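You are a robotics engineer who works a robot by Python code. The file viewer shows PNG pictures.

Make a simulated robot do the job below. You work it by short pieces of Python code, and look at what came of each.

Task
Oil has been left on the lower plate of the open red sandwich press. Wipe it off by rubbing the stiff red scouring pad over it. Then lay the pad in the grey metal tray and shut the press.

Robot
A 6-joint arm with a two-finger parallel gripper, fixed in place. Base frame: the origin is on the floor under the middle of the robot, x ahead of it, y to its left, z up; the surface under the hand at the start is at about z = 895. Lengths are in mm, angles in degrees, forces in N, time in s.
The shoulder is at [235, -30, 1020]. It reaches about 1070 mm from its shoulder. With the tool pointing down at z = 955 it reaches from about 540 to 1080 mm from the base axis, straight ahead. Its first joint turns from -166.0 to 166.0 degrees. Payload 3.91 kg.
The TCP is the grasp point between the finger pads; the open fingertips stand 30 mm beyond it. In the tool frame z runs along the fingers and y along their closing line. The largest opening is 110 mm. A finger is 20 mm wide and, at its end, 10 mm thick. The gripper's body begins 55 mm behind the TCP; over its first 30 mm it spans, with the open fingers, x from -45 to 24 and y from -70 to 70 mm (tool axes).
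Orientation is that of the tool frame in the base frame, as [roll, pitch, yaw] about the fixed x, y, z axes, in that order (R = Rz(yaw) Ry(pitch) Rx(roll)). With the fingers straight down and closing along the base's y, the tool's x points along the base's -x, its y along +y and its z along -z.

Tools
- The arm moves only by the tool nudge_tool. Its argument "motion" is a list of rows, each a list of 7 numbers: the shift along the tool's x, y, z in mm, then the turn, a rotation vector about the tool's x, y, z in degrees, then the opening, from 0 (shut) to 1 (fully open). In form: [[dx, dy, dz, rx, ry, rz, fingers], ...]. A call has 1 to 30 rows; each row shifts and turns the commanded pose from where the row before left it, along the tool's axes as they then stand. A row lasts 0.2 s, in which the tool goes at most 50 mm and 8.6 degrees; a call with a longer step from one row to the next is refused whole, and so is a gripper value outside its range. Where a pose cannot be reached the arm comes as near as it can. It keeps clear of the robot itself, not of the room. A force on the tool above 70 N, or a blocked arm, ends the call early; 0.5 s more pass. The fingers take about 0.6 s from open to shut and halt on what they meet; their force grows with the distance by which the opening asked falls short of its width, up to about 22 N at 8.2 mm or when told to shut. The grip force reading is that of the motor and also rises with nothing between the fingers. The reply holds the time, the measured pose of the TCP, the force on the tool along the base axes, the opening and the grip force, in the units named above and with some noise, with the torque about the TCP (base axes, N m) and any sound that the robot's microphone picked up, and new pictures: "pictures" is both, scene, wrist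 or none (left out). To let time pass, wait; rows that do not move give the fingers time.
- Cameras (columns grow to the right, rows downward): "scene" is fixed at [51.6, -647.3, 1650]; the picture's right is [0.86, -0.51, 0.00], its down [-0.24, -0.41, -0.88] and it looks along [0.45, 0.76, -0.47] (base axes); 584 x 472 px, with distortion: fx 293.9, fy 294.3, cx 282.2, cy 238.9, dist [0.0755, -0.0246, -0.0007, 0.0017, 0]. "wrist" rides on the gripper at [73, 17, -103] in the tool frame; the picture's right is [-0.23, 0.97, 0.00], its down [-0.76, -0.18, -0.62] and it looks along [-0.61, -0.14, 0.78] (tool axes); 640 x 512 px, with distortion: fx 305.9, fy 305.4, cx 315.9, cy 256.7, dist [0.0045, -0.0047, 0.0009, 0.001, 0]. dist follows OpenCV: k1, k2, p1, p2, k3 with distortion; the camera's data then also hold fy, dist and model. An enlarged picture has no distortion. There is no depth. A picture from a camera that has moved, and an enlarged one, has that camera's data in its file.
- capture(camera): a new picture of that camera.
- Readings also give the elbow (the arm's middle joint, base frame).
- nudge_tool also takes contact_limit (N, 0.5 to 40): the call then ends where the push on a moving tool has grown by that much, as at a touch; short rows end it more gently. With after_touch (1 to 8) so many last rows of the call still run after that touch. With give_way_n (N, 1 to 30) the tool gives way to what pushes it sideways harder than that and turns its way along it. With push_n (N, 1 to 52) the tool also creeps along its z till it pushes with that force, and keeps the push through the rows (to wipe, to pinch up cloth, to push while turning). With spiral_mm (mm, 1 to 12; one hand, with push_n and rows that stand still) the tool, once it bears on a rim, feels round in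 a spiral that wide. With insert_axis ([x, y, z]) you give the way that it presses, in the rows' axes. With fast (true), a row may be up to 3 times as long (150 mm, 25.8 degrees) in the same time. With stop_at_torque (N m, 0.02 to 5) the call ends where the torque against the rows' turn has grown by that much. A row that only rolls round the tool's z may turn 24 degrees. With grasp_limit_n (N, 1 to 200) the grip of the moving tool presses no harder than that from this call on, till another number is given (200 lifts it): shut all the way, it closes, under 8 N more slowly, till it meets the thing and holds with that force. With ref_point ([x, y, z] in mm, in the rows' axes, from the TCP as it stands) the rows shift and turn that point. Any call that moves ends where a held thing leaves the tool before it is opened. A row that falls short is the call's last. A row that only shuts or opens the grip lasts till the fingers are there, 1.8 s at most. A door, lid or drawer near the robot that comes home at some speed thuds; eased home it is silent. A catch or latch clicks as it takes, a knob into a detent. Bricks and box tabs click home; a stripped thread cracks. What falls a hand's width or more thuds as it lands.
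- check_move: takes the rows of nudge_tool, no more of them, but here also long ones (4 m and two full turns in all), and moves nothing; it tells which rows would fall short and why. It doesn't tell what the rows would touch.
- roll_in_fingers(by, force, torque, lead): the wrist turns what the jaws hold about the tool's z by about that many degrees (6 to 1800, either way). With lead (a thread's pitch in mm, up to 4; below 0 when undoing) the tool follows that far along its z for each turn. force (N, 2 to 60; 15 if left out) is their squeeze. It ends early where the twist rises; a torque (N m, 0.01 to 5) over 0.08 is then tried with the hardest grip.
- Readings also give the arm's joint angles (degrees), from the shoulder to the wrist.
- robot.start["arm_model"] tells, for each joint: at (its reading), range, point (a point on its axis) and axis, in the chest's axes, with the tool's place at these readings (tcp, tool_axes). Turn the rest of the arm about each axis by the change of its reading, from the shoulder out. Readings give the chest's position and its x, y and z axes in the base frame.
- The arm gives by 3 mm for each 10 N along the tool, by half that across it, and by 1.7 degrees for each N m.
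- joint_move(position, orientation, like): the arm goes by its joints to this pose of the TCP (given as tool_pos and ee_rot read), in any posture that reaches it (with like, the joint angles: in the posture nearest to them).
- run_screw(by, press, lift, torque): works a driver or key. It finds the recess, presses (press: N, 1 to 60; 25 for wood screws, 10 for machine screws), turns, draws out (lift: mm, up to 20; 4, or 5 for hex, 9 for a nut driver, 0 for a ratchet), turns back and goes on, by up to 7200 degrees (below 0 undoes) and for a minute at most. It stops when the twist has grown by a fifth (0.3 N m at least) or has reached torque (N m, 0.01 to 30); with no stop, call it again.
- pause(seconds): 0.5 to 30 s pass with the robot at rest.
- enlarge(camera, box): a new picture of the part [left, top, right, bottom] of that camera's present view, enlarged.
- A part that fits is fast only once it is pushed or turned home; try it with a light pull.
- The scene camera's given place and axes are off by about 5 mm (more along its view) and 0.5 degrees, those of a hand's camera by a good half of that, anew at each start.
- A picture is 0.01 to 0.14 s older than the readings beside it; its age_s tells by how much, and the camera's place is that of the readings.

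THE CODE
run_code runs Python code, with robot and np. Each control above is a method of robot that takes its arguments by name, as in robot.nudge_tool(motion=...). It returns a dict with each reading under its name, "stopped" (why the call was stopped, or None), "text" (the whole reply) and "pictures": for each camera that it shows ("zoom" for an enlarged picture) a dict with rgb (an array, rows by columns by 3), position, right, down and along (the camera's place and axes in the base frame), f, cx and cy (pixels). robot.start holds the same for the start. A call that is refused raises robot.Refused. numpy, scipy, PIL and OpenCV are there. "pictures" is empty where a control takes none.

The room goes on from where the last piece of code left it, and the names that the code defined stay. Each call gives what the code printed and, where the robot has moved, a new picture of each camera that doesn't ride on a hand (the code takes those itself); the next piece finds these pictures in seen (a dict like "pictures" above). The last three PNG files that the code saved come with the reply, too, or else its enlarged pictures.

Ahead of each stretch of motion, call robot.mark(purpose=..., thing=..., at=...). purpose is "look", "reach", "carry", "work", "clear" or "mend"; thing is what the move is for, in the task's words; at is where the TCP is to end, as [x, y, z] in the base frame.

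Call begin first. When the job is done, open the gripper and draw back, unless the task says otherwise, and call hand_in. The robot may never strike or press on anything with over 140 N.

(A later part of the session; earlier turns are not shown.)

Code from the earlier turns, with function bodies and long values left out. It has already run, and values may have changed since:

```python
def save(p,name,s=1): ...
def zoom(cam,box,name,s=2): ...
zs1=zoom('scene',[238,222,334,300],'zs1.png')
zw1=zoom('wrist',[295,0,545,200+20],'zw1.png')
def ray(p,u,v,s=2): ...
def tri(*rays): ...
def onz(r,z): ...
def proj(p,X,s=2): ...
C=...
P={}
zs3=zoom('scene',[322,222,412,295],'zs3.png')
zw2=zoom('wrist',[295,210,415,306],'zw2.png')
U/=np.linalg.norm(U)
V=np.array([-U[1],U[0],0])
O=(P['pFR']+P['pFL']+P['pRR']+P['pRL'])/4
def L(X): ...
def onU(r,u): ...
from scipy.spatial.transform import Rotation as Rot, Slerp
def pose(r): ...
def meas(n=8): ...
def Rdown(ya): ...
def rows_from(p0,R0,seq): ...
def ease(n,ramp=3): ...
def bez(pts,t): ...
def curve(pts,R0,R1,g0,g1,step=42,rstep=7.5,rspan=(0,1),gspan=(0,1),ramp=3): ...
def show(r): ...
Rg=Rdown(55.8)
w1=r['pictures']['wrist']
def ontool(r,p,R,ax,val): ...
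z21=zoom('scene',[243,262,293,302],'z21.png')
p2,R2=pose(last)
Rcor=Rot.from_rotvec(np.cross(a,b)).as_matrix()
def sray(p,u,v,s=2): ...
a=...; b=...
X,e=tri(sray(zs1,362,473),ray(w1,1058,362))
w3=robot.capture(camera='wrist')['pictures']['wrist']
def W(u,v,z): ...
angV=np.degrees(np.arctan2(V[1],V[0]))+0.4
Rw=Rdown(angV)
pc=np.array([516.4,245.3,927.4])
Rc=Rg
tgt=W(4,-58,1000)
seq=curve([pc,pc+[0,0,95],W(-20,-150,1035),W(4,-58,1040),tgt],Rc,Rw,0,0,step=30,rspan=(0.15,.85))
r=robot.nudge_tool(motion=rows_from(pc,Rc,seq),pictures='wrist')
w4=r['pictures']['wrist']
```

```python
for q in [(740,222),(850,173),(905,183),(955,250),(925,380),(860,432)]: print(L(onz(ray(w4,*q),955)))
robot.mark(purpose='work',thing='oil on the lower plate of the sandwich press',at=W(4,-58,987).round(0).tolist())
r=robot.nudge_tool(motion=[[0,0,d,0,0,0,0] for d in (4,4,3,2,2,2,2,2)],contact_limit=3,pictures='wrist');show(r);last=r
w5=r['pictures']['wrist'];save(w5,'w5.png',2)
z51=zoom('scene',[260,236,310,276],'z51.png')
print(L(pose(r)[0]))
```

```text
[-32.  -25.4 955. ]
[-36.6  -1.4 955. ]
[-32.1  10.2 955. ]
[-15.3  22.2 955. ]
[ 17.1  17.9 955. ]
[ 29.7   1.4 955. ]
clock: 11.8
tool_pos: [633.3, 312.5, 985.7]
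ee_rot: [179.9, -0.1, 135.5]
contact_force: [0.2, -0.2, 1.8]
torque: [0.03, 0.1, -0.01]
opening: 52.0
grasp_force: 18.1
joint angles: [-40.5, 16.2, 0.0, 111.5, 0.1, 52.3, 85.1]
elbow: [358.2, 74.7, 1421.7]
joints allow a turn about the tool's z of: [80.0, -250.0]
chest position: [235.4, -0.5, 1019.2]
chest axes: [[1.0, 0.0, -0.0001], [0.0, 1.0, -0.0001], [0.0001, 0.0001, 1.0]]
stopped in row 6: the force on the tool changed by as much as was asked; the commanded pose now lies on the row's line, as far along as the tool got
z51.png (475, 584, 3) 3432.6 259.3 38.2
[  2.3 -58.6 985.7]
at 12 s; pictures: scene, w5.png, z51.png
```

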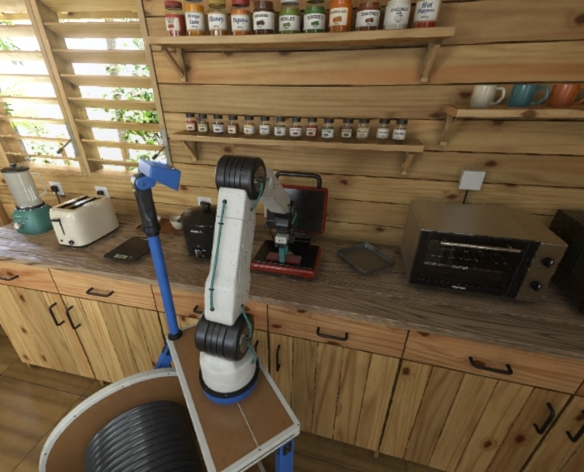

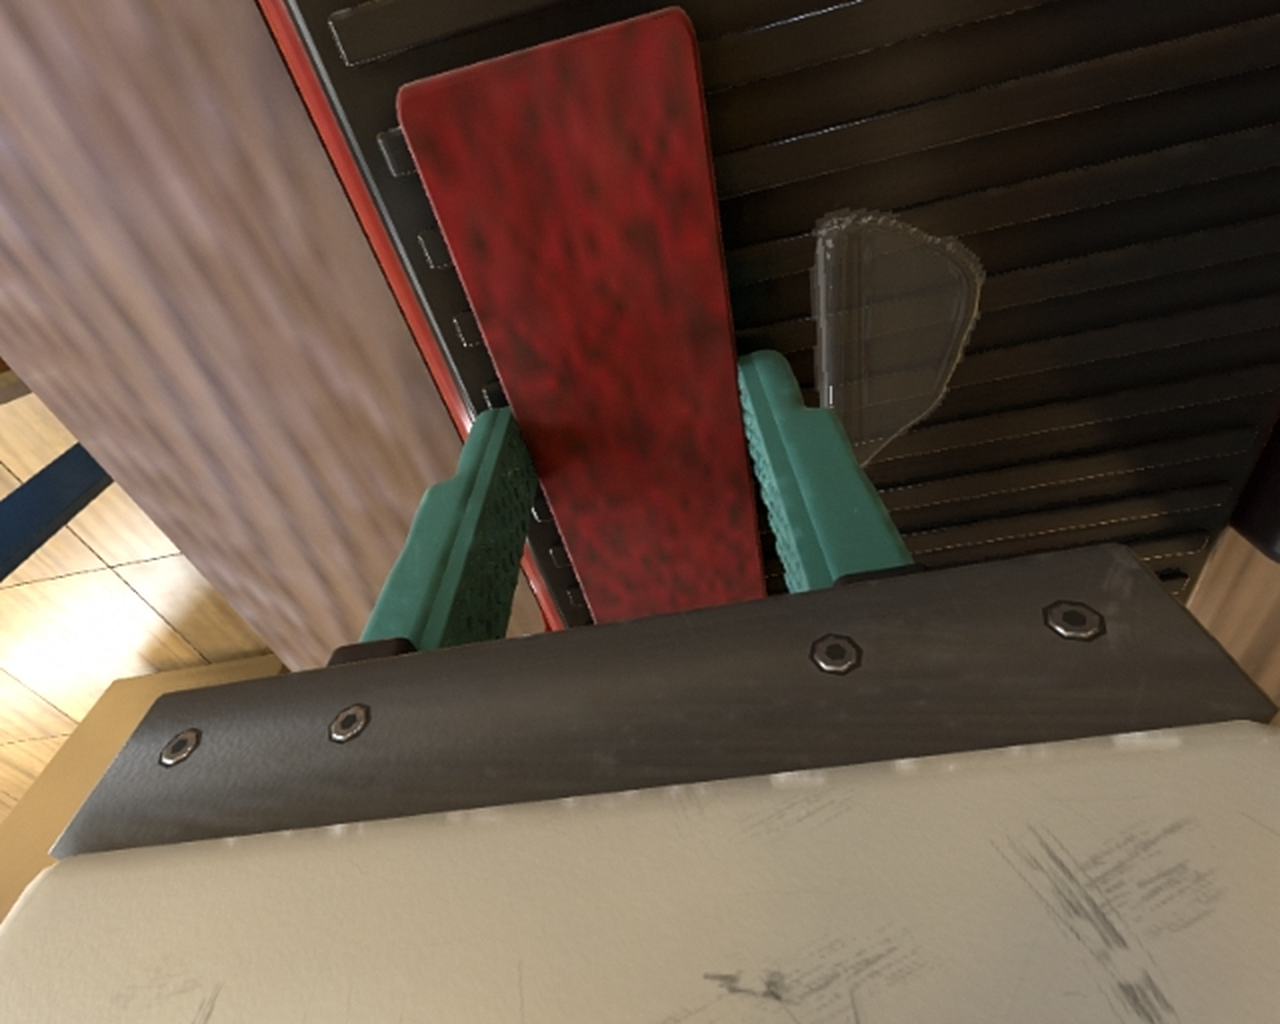

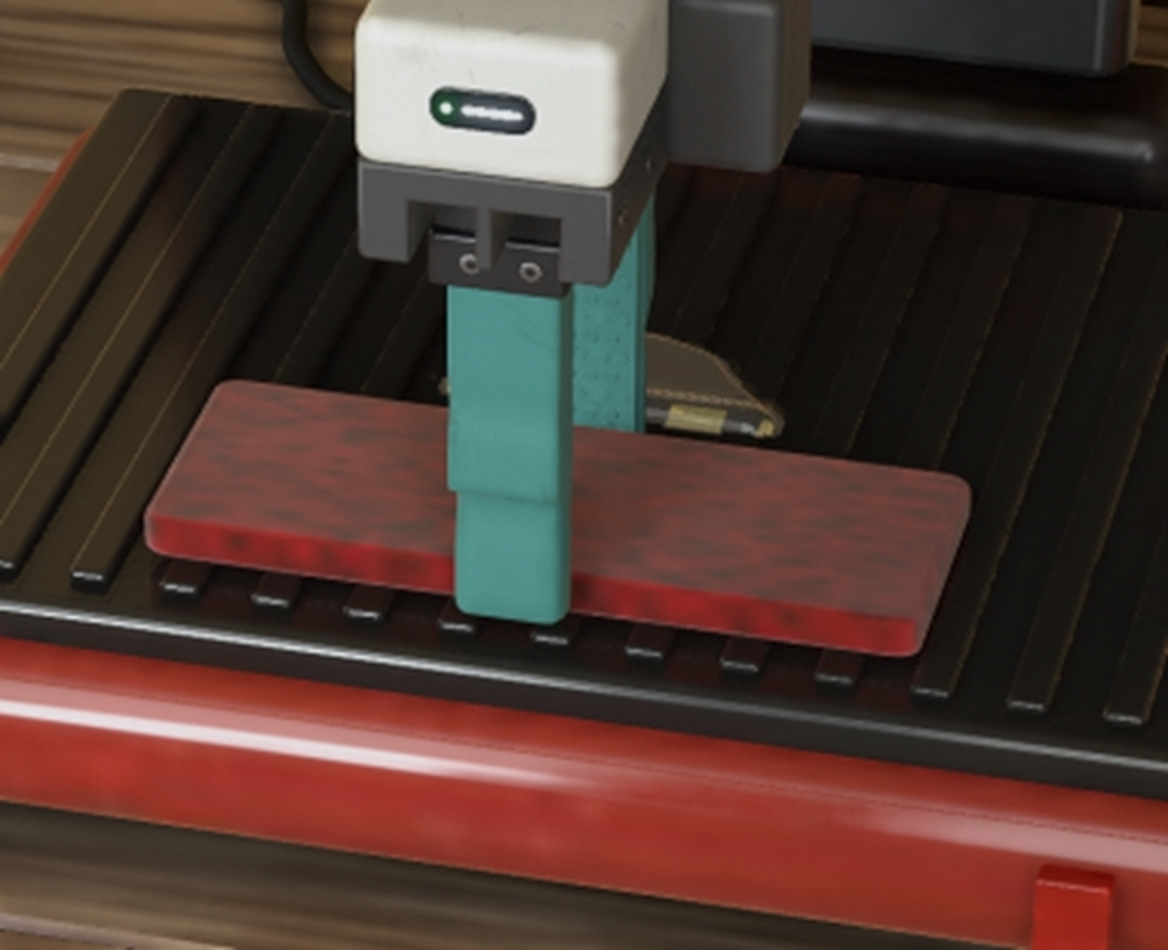

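```python
def stroke(d,n=7):
    t=np.linspace(0,1,n+1);s=(1-np.cos(np.pi*t))/2
    return [[0,float(x*d),0,0,0,0,0] for x in np.diff(s)]
robot.mark(purpose='work',thing='oil on the lower plate of the sandwich press',at=W(3,30,985).round(0).tolist())
r=robot.nudge_tool(motion=stroke(88,8)+stroke(-88,8),push_n=7,pictures='wrist');show(r);last=r
w6=r['pictures']['wrist'];save(w6,'w6.png',2)
z61=zoom('scene',[238,215,334,293],'z61.png')
print(L(pose(r)[0]))
```

```text
clock: 15.3
tool_pos: [635.4, 313.4, 984.5]
ee_rot: [179.4, 0.2, 135.5]
contact_force: [2.9, 4.1, 5.9]
torque: [0.17, -0.15, -0.01]
opening: 52.4
grasp_force: 19.4
joint angles: [-40.6, 16.2, 0.0, 111.8, 0.0, 51.3, 85.2]
elbow: [358.2, 74.7, 1421.7]
joints allow a turn about the tool's z of: [80.0, -250.0]
chest position: [235.4, -0.5, 1019.2]
chest axes: [[1.0, 0.0, 0.0], [0.0, 1.0, -0.0001], [0.0, 0.0001, 1.0]]
z61.png (475, 584, 3) 1791.1 269.1 145.7
[  3.2 -56.5 984.5]
at 15 s; pictures: scene, w6.png, z61.png
```

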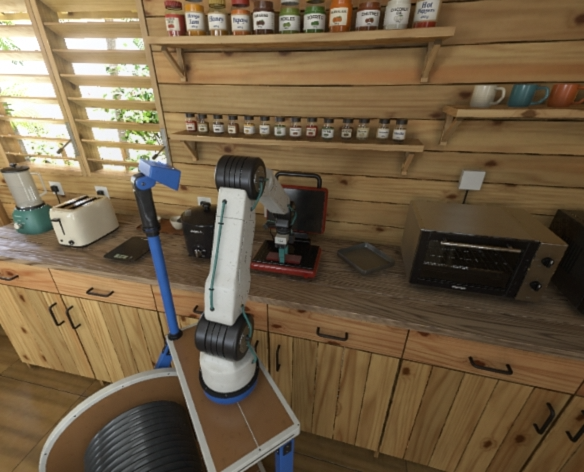

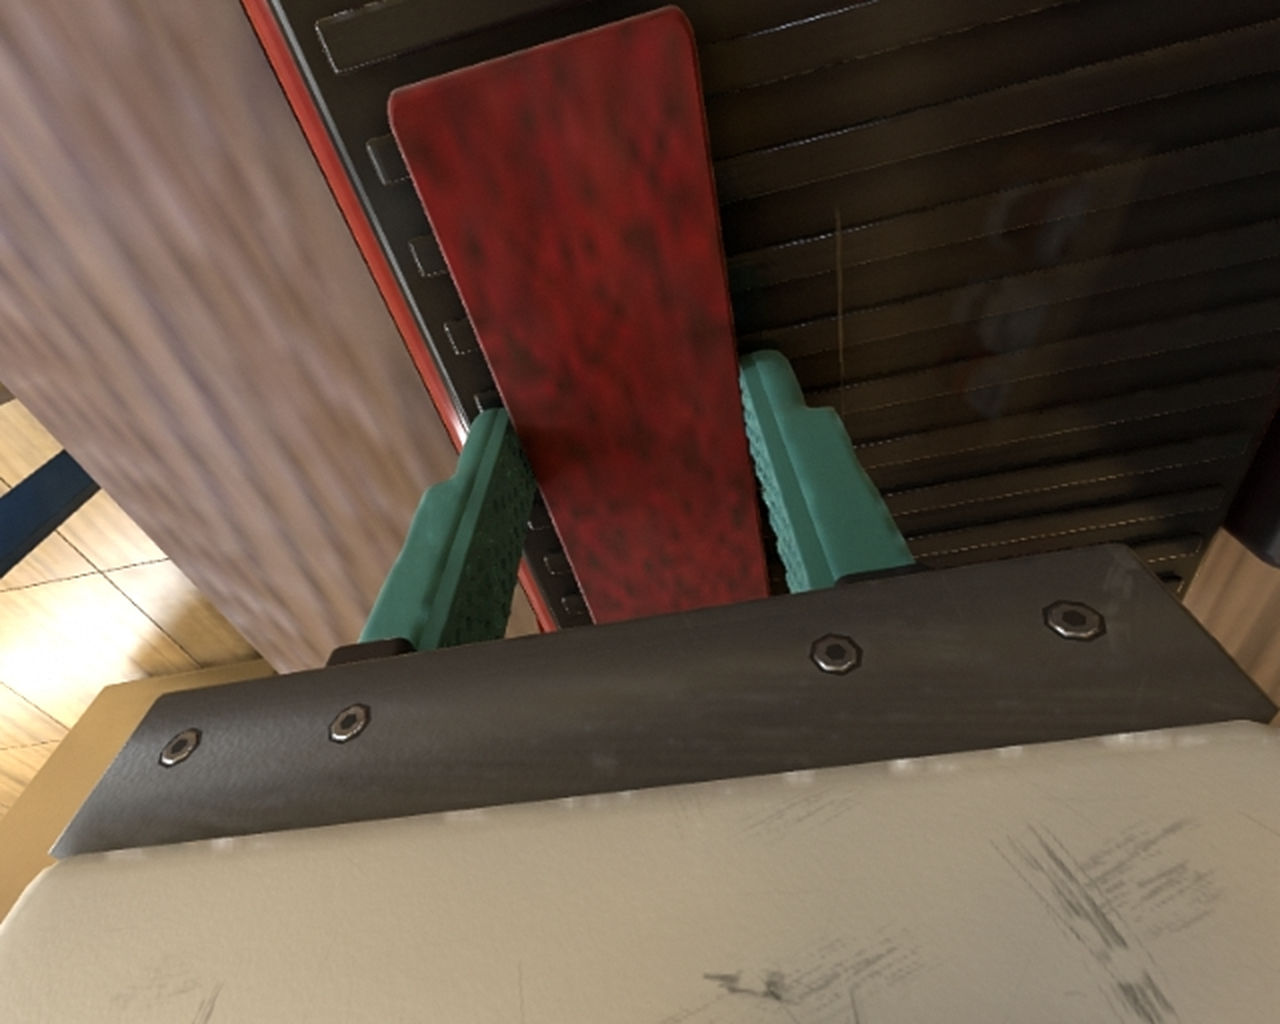

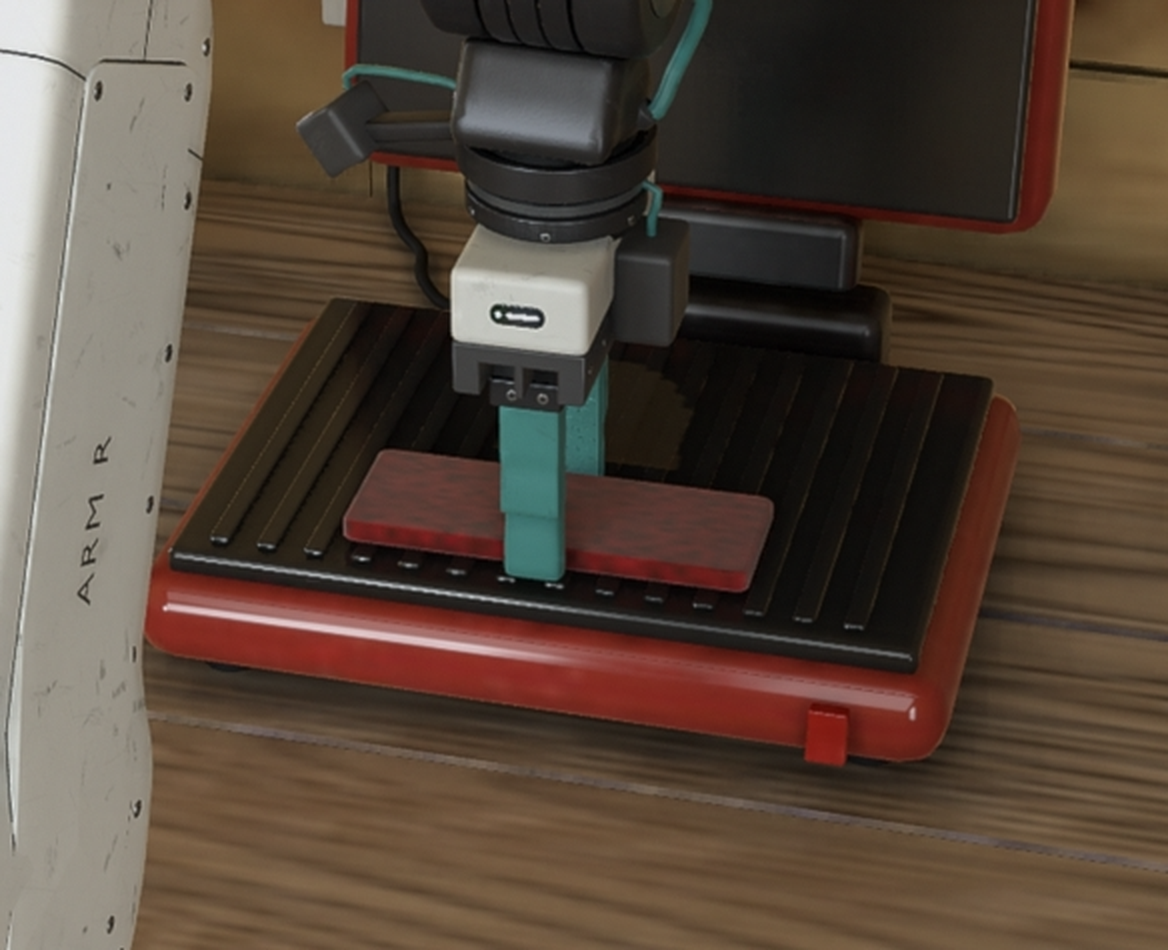

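```python
def bright(p,name,g=3.0,s=2):
    a=np.clip(p['rgb'].astype(float)*g,0,255); save({'rgb':a},name,s)
z62=robot.enlarge(camera='scene',box=[268,232,312,268])['pictures']['zoom'];bright(z62,'z62.png',3.5)
z63=robot.enlarge(camera='wrist',box=[340,20,640,290])['pictures']['zoom'];bright(z63,'z63.png',3)
for q in [(838,210),(1040,145),(1155,150),(1090,420),(990,420),(960,300)]: print(L(onz(ray(w6,*q),954)))
for q in [(612,362),(660,373),(692,410),(678,470)]: print(L(onz(sray(z61,*q),954)))
```

```text
[-33.   -6.3 954. ]
[-36.2  31.4 954. ]
[-30.5  53.3 954. ]
[ 30.5  55.1 954. ]
[ 24.9  30.4 954. ]
[ -8.4  19.7 954. ]
[ -7.4  76.2 954. ]
[ 13.2  72.3 954. ]
[ 31.8  46.5 954. ]
[ 36.4   0.3 954. ]
at 15 s; pictures: z62.png, z63.png
```

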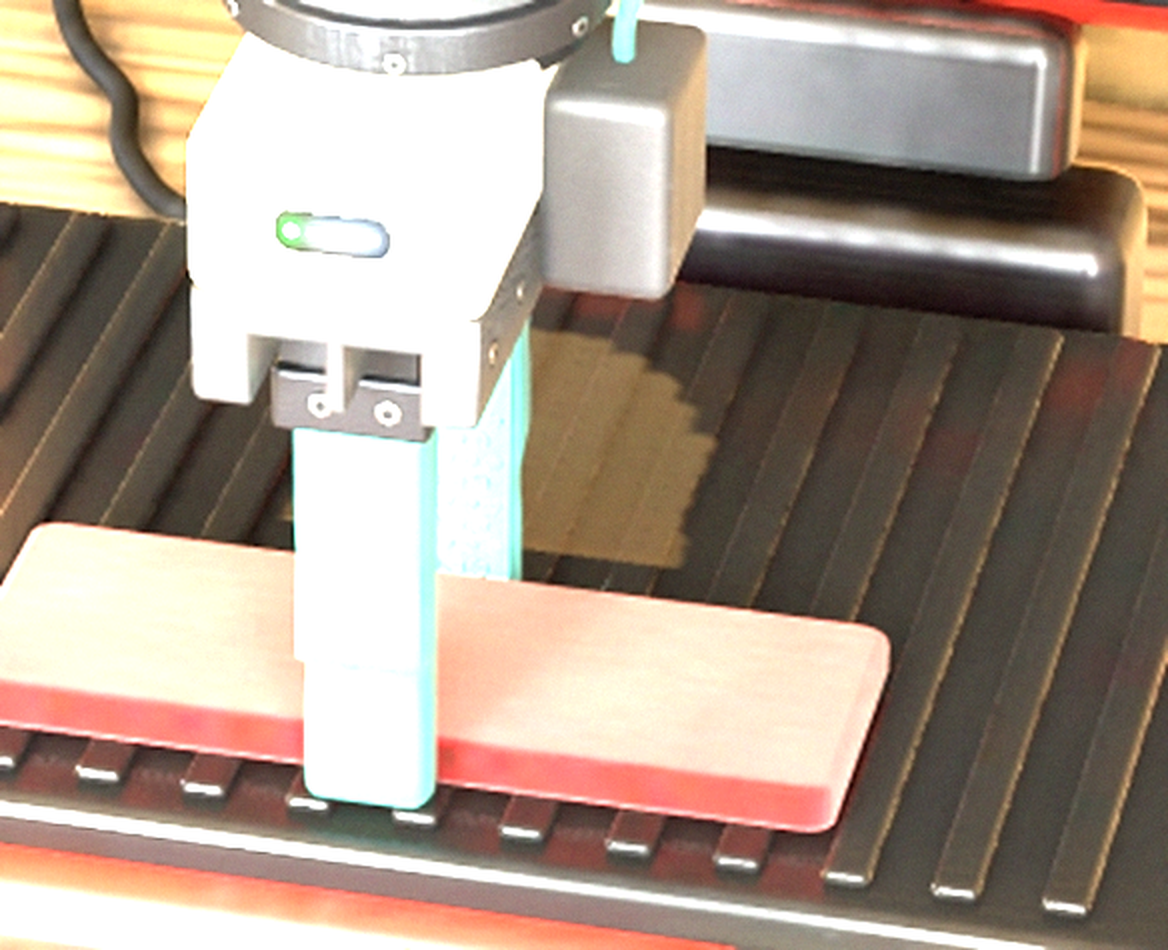

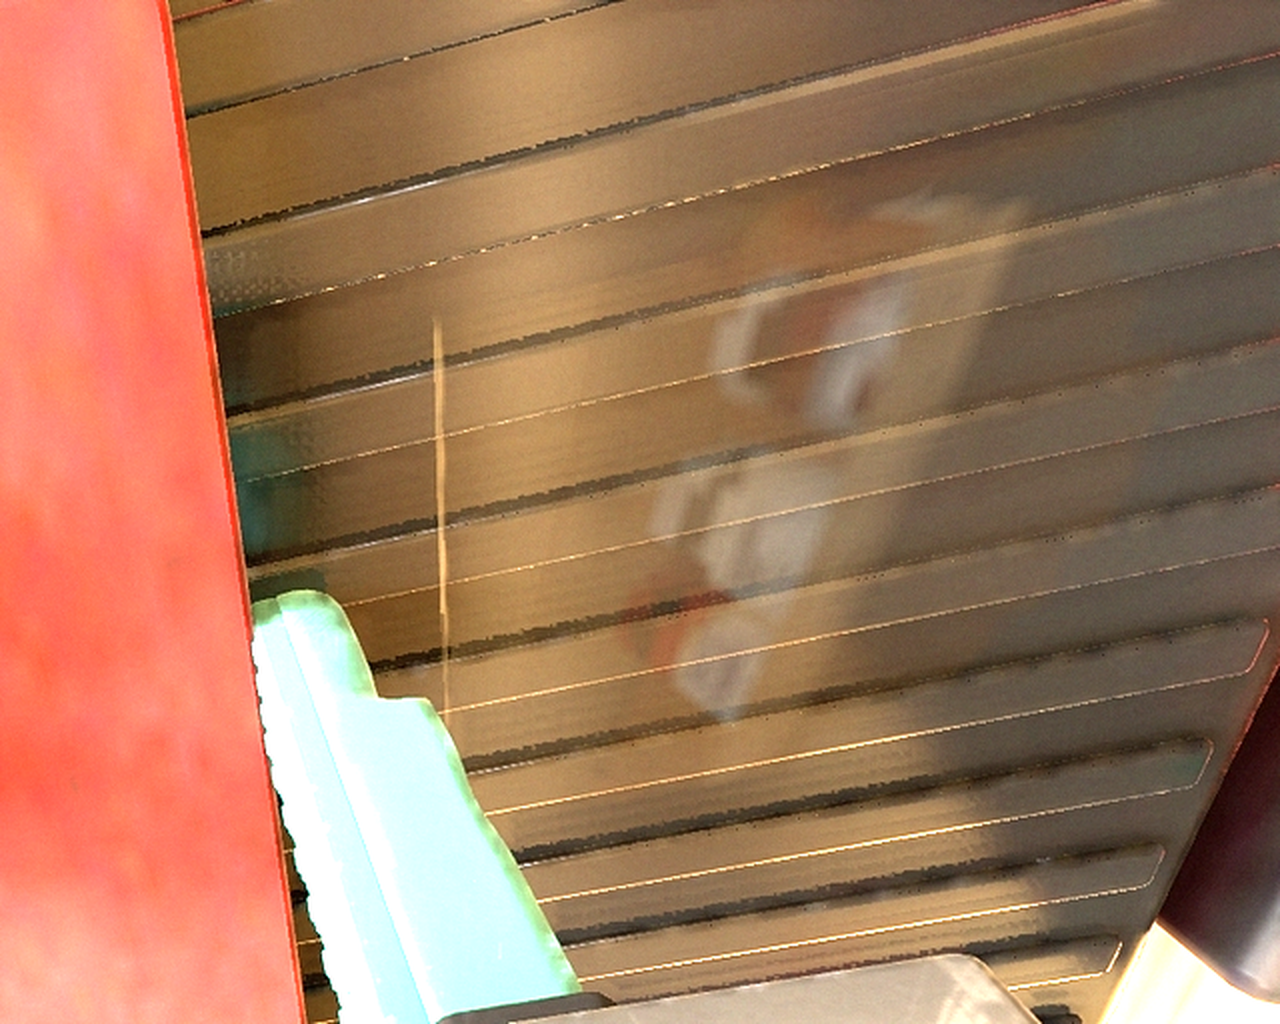

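```python
robot.mark(purpose='work',thing='oil on the lower plate of the sandwich press',at=W(3,48,985).round(0).tolist())
r=robot.nudge_tool(motion=stroke(106,12)+stroke(-106,12),push_n=6,pictures='wrist');show(r);last=r
w7=r['pictures']['wrist'];save(w7,'w7.png',2)
z72=robot.enlarge(camera='scene',box=[268,232,312,268])['pictures']['zoom'];bright(z72,'z72.png',3.5)
z73=robot.enlarge(camera='wrist',box=[340,20,640,290])['pictures']['zoom'];bright(z73,'z73.png',3)
print(L(pose(r)[0]))
```

```text
clock: 20.5
tool_pos: [634.4, 312.2, 982.8]
ee_rot: [179.9, 0.1, 135.3]
contact_force: [2.9, 3.0, 6.6]
torque: [-0.03, 0.07, 0.0]
opening: 50.4
grasp_force: 19.2
joint angles: [-40.6, 16.4, 0.0, 111.7, 0.0, 51.9, 85.2]
elbow: [357.0, 77.2, 1419.1]
joints allow a turn about the tool's z of: [80.0, -250.0]
chest position: [235.2, -0.6, 1019.2]
chest axes: [[1.0, 0.0, 0.0001], [0.0, 1.0, 0.0], [-0.0001, 0.0, 1.0]]
[  3.3 -58.  982.8]
at 21 s; pictures: scene, w7.png, z72.png, z73.png
```

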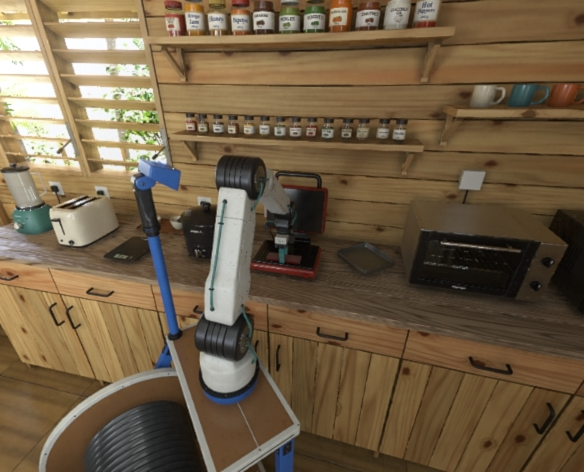

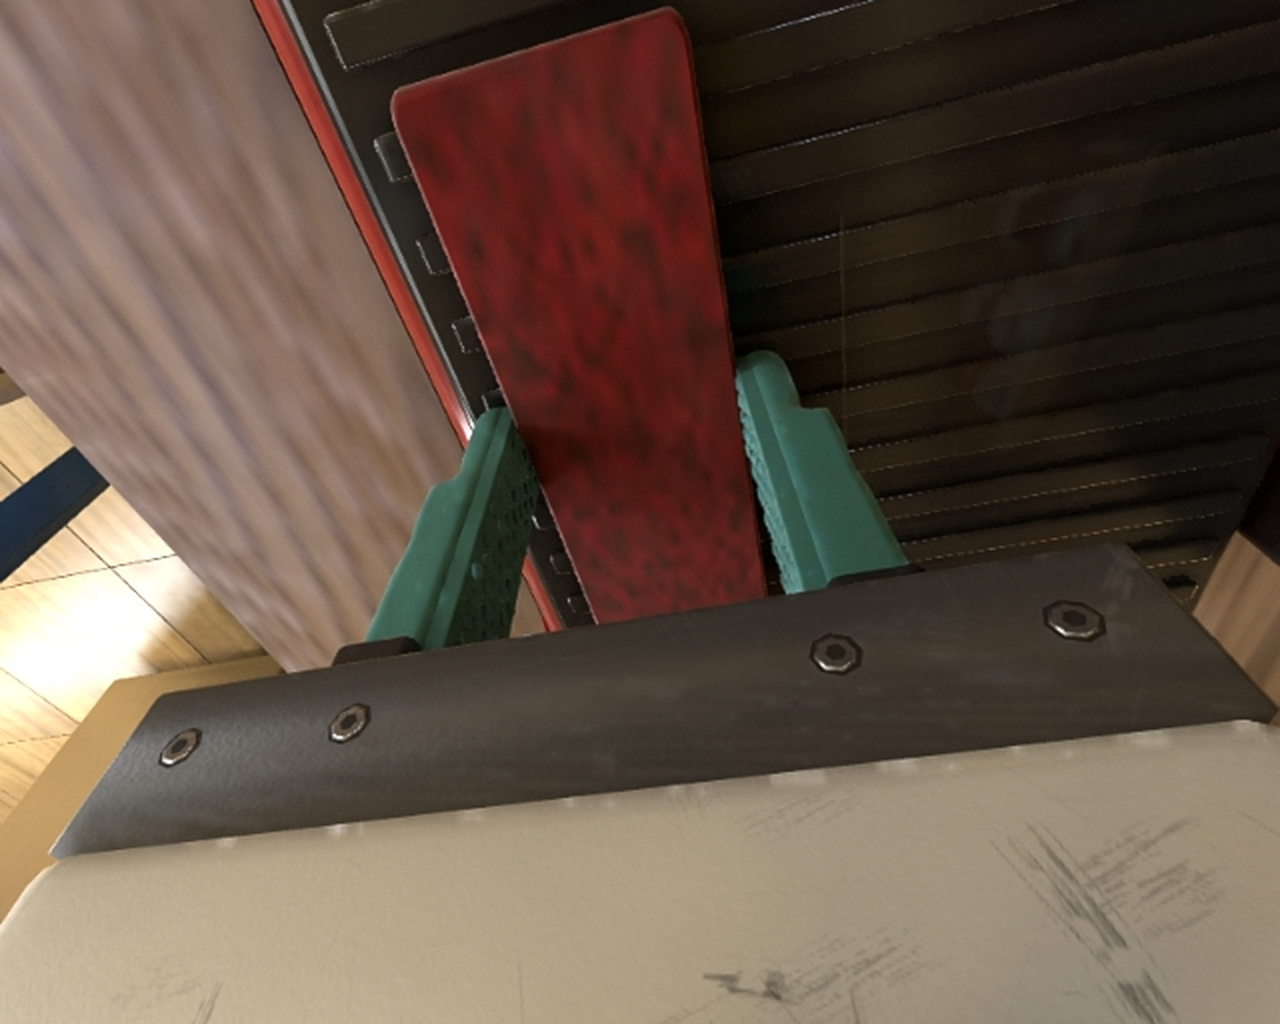

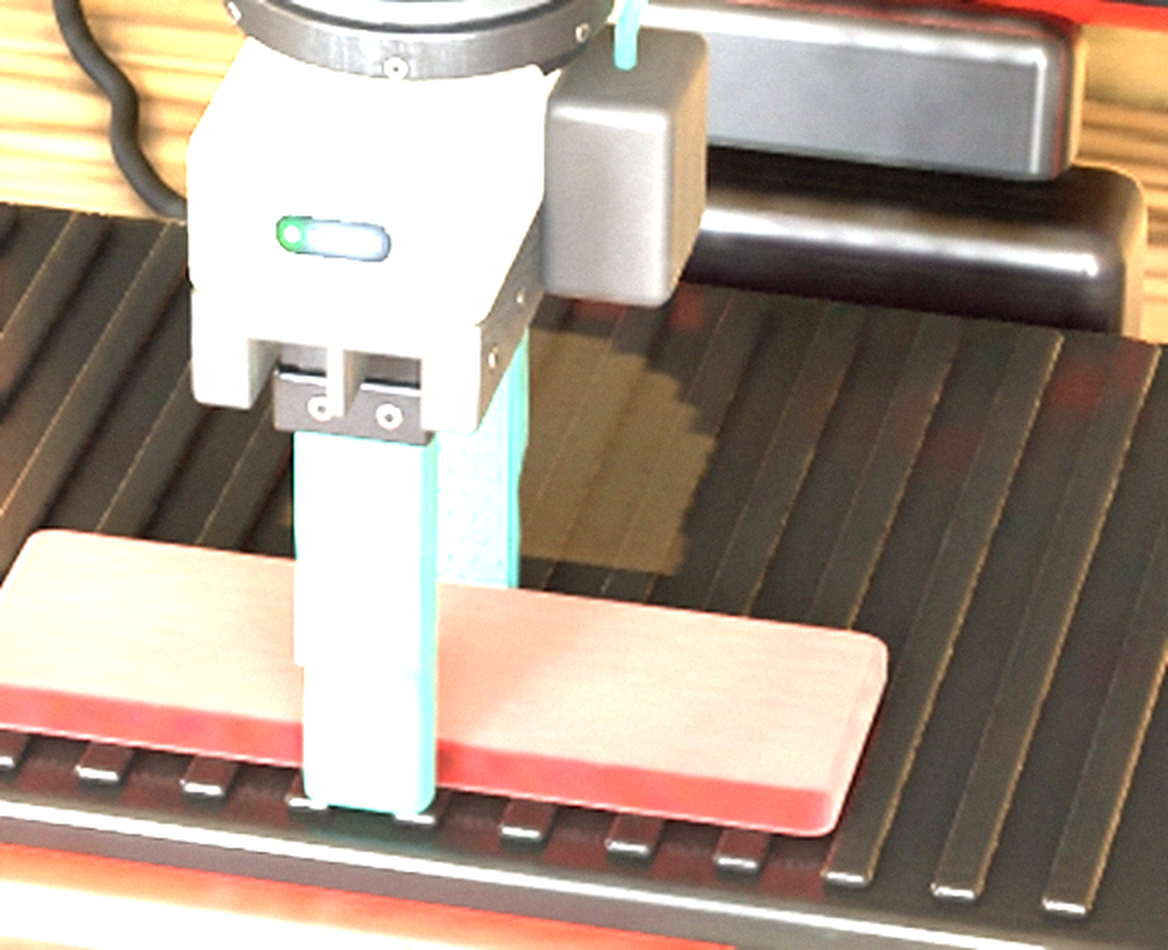

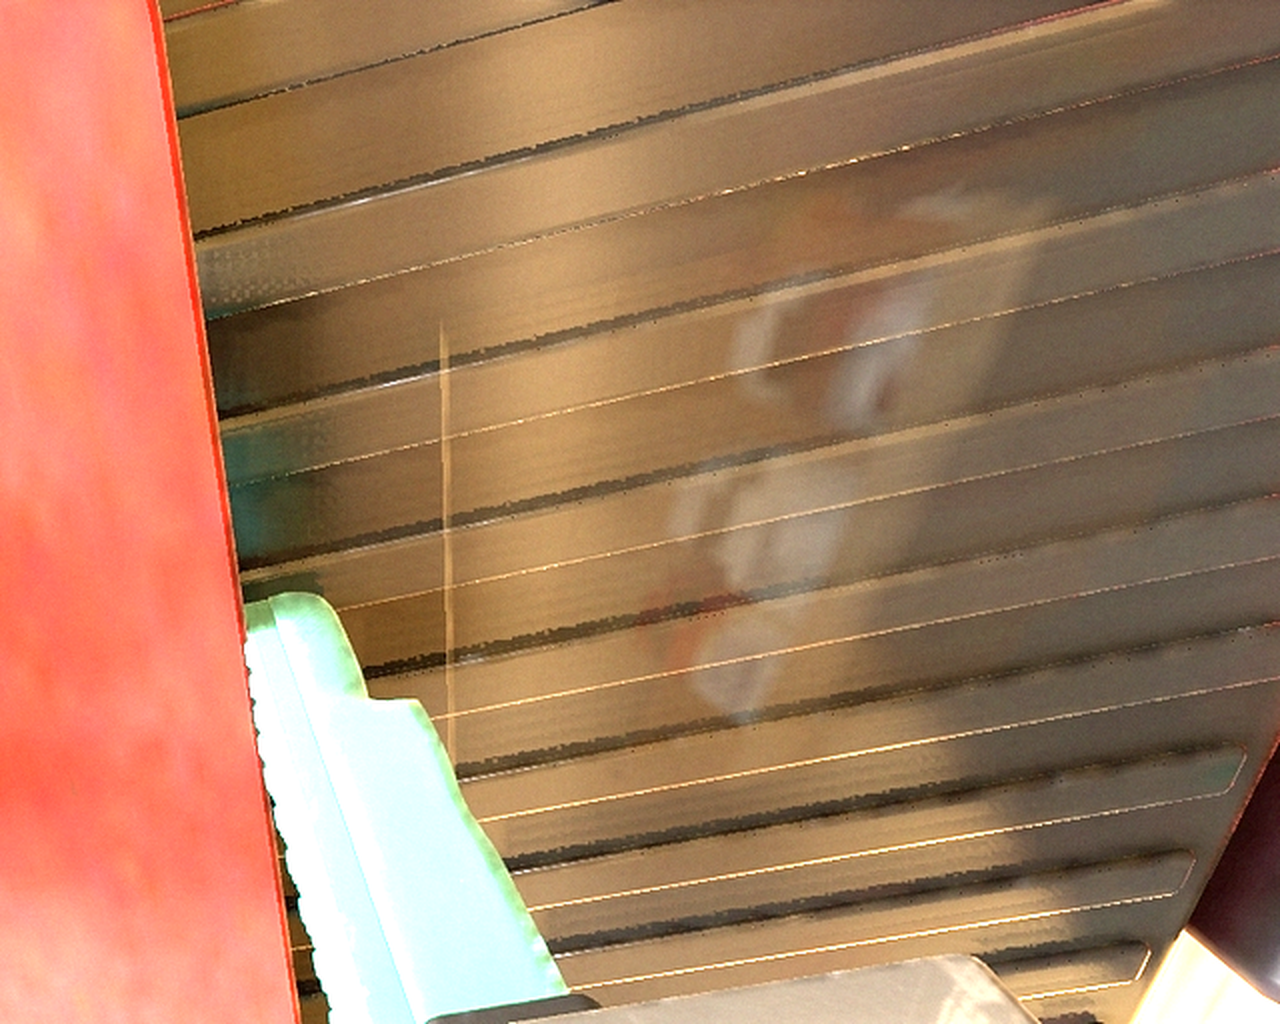

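```python
def contrast(z):
    a=z['rgb'].astype(float)
    f=[a[y0//2:y1//2,x0//2:x1//2].mean((0,1)) for x0,y0,x1,y1 in [(545,490,660,540),(545,420,670,480),(545,355,640,400),(740,400,900,540)]]
    return np.array(f)
print(contrast(z62));print(contrast(z72))
z74=zoom('scene',[274,254,292,269],'z74.png')
z75=zoom('wrist',[215,180,295,260],'z75.png')
z76=zoom('wrist',[340,160,420,240],'z76.png')
```

```text
[[39.9 31.1 20. ]
 [40.4 32.3 21.1]
 [42.3 33.5 22.5]
 [22.1 18.7 15.6]]
[[36.2 28.4 18.7]
 [36.8 29.5 19.8]
 [38.7 30.9 21.1]
 [22.  18.7 15.6]]
z74.png (475, 584, 3) 4790.6 279.1 -129.7
z75.png (512, 640, 3) 1953.4 709.3 491.0
z76.png (512, 640, 3) 1953.4 -88.7 618.9
at 21 s; pictures: z74.png, z75.png, z76.png
```

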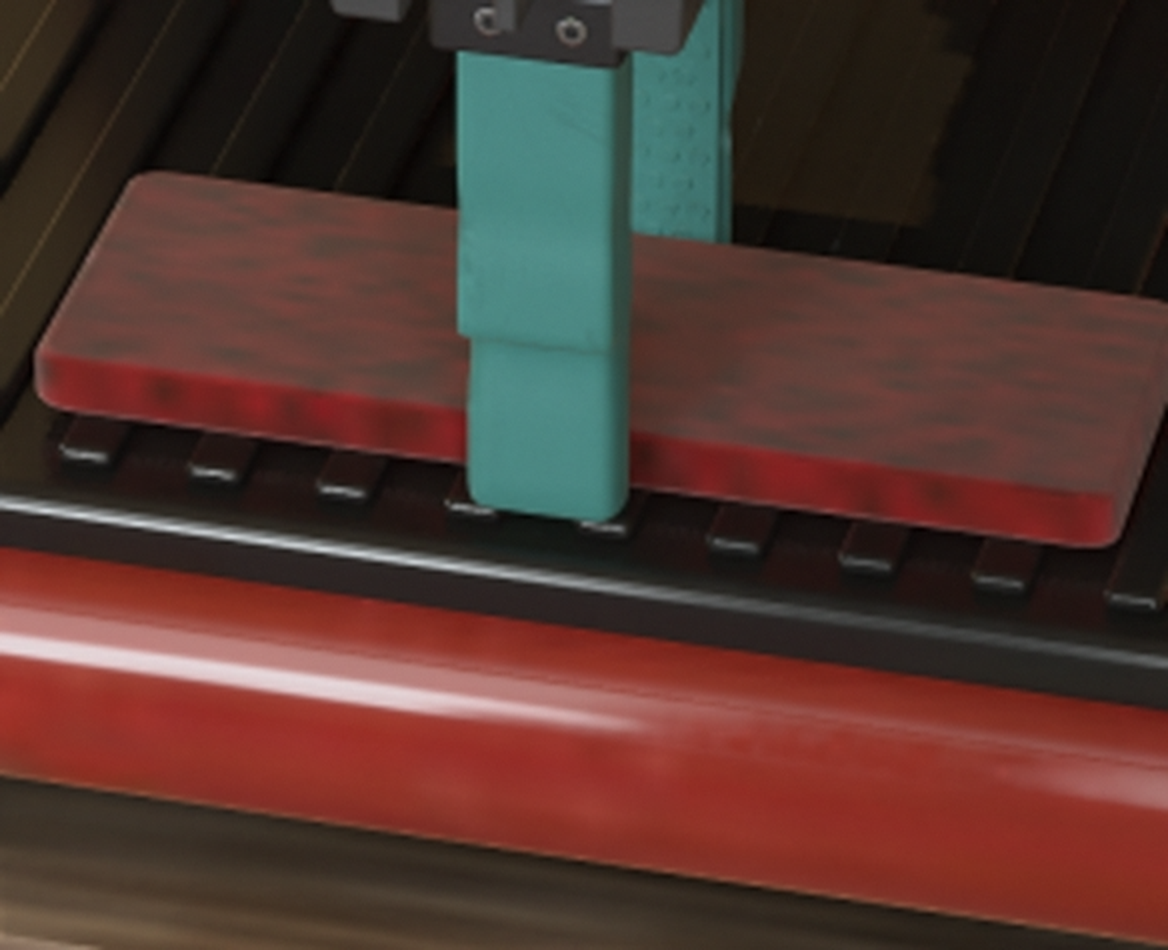

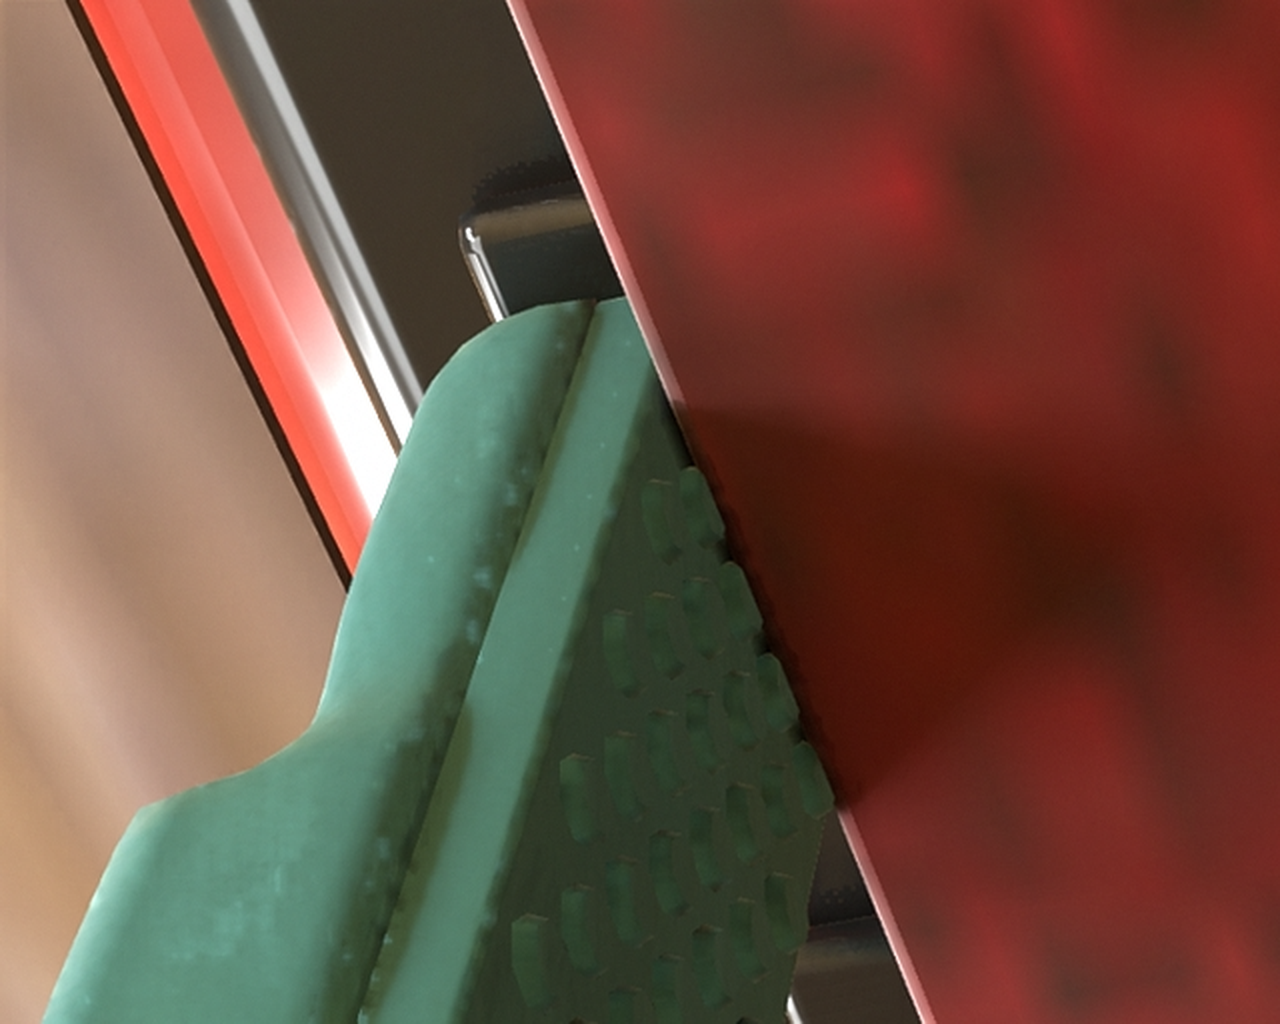

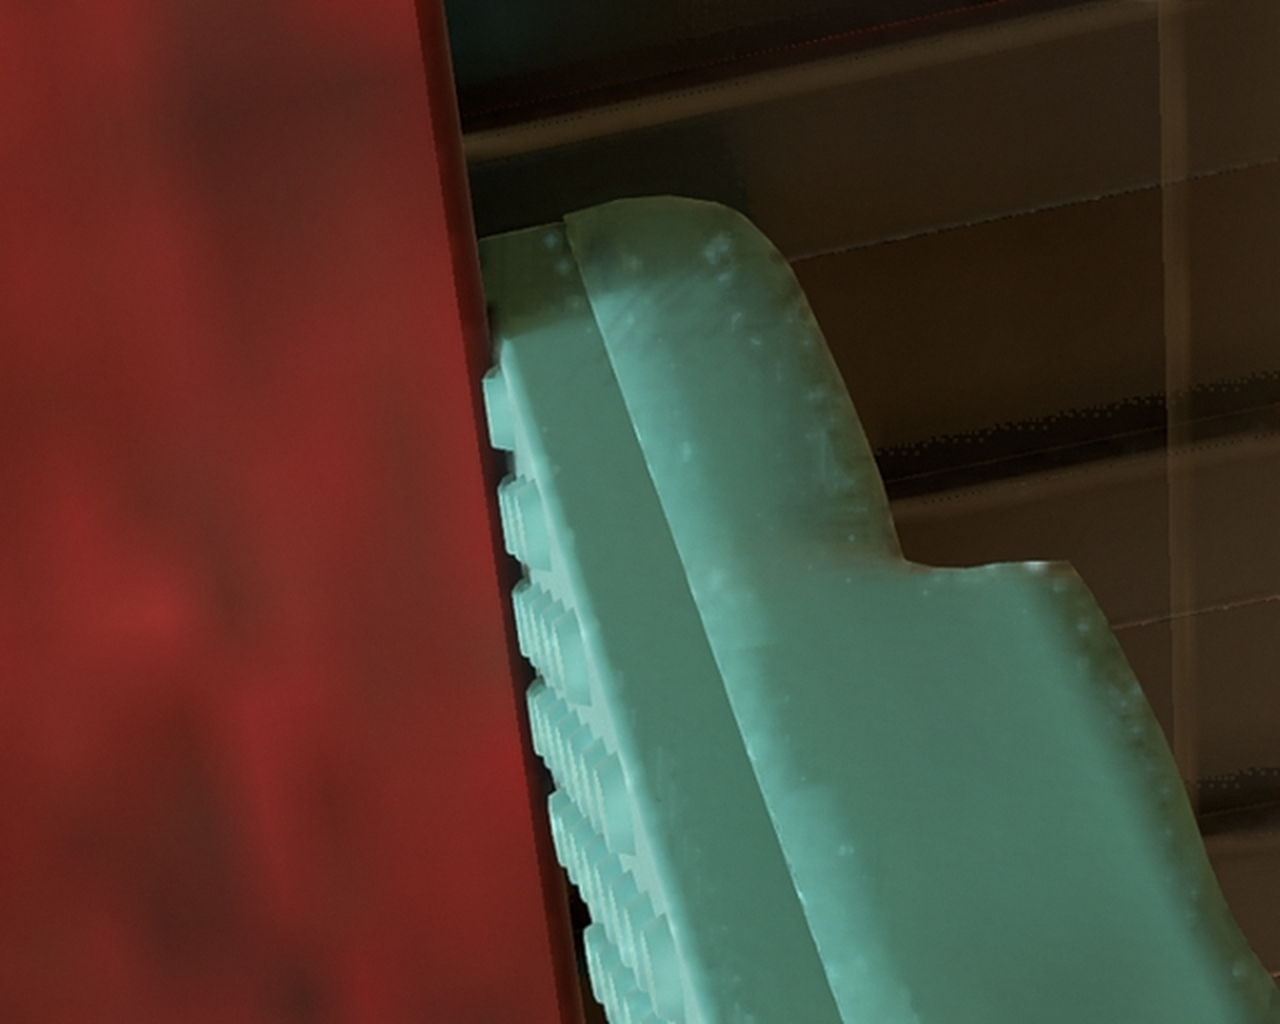

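```python
r=robot.pause(seconds=3);show(r);last=r
z82=robot.enlarge(camera='scene',box=[268,232,312,268])['pictures']['zoom'];bright(z82,'z82.png',3.5)
print(contrast(z82))
```

```text
clock: 23.5
tool_pos: [634.3, 312.0, 982.8]
ee_rot: [-180.0, 0.1, 135.3]
contact_force: [1.2, 2.1, 7.6]
mean force: [1.15, 1.32, 7.44]
torque: [-0.13, 0.07, -0.01]
opening: 50.4
grasp_force: 18.9
joint angles: [-40.6, 16.4, 0.0, 111.7, 0.0, 51.9, 85.2]
elbow: [357.0, 77.2, 1419.1]
chest position: [235.3, -0.6, 1019.2]
chest axes: [[1.0, 0.0, 0.0], [0.0, 1.0, 0.0], [0.0, 0.0, 1.0]]
[[33.7 26.5 17.8]
 [34.4 27.7 18.8]
 [36.3 28.9 20.1]
 [22.  18.7 15.6]]
at 24 s; pictures: scene, z82.png
```

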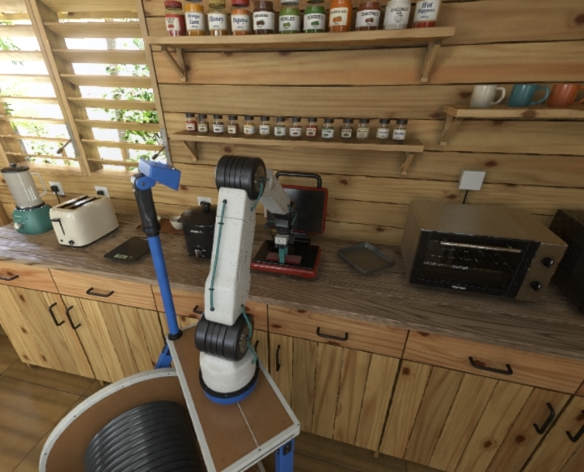

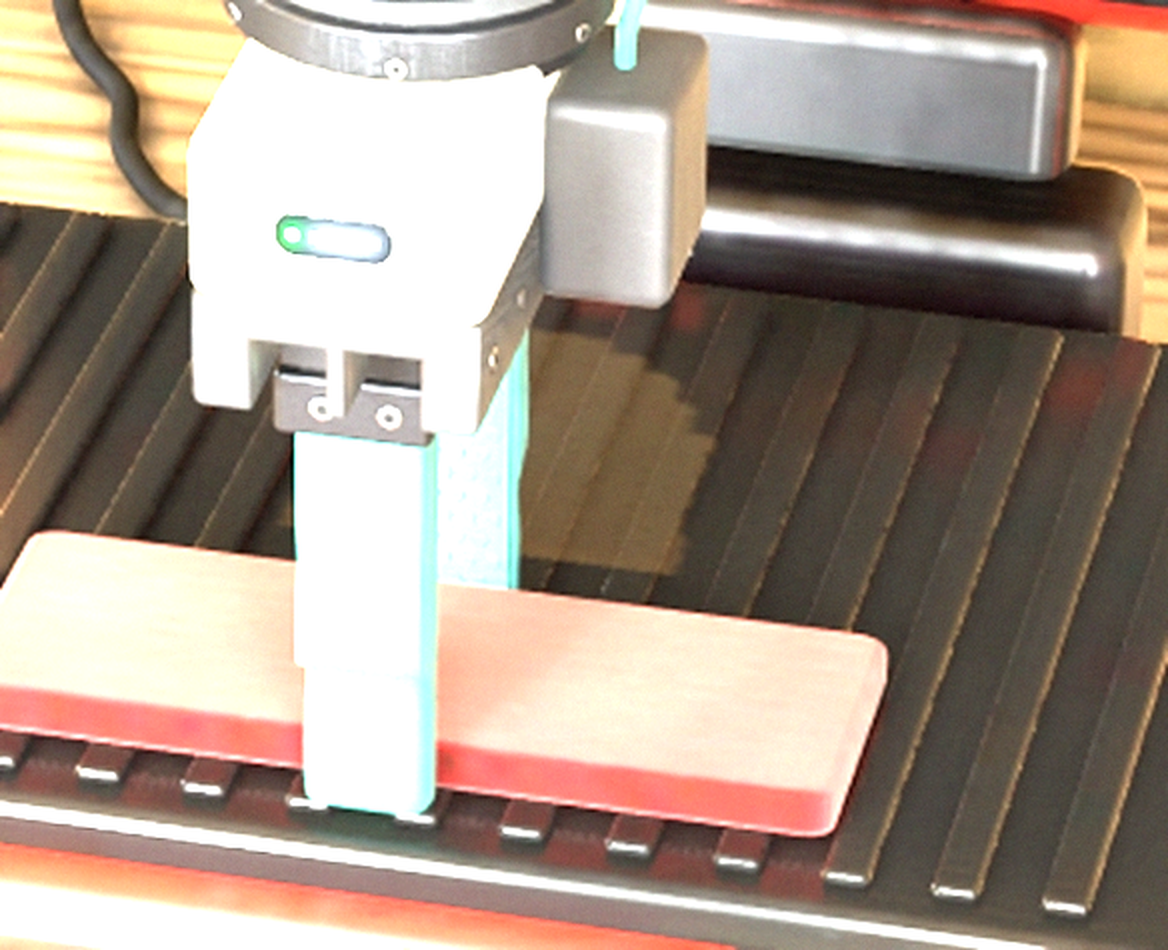

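```python
for k,a,b in [('tL',(211,372),(1026,283)),('tB',(578,265),(1030,826)),('tR',(947,497),(320,898)),('tF',(549,627),(218,381))]:
    X,e=tri(sray(zs3,*a),ray(zw2,*b)); P[k]=X; print(k,X,e)
TC=np.mean([P[k] for k in ('tL','tB','tR','tF')],0);print(TC)
pc=W(3.3,-58.5,980.6);Rc=Rw
robot.mark(purpose='carry',thing='red scouring pad to the grey metal tray',at=[round(TC[0]),round(TC[1]),930])
seq=curve([pc,pc+[0,0,35],W(35,-44,1028)],Rc,Rdown(angV+4),0,0,step=22,rspan=(0.3,1),ramp=2)
r=robot.nudge_tool(motion=rows_from(pc,Rc,seq),pictures='wrist');show(r);last=r
pc,Rc=seq[-1][:2];print(pc)
w9=r['pictures']['wrist'];save(w9,'w9.png',2)
z91=zoom('scene',[238,215,334,293],'z91.png')
z92=robot.enlarge(camera='scene',box=[262,238,312,278])['pictures']['zoom'];bright(z92,'z92.png',3)
```

```text
tL [921.7 284.2 925.2] [3.4, 3.4]
tB [1097.9  271.3  928.3] [2.8, 2.8]
tR [1083.9   79.3  927.7] [4.2, 4.2]
tF [905.5  92.5 926.9] [3.6, 3.6]
[1002.3  181.8  927. ]
clock: 25.0
tool_pos: [666.2, 298.5, 1028.6]
ee_rot: [-179.8, -0.1, 138.8]
contact_force: [-0.1, -0.6, -0.2]
torque: [-0.01, -0.02, -0.01]
opening: 50.8
grasp_force: 20.0
joint angles: [-37.3, 15.5, 0.0, 106.0, 0.1, 58.7, 78.3]
elbow: [359.6, 65.2, 1420.8]
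joints allow a turn about the tool's z of: [90.0, -250.0]
chest position: [235.4, -0.5, 1019.2]
chest axes: [[1.0, 0.0, -0.0001], [0.0, 1.0, 0.0], [0.0001, 0.0, 1.0]]
[ 666.6  299.6 1028. ]
z91.png (475, 584, 3) 1791.1 269.1 145.7
at 25 s; pictures: scene, w9.png, z91.png, z92.png
```

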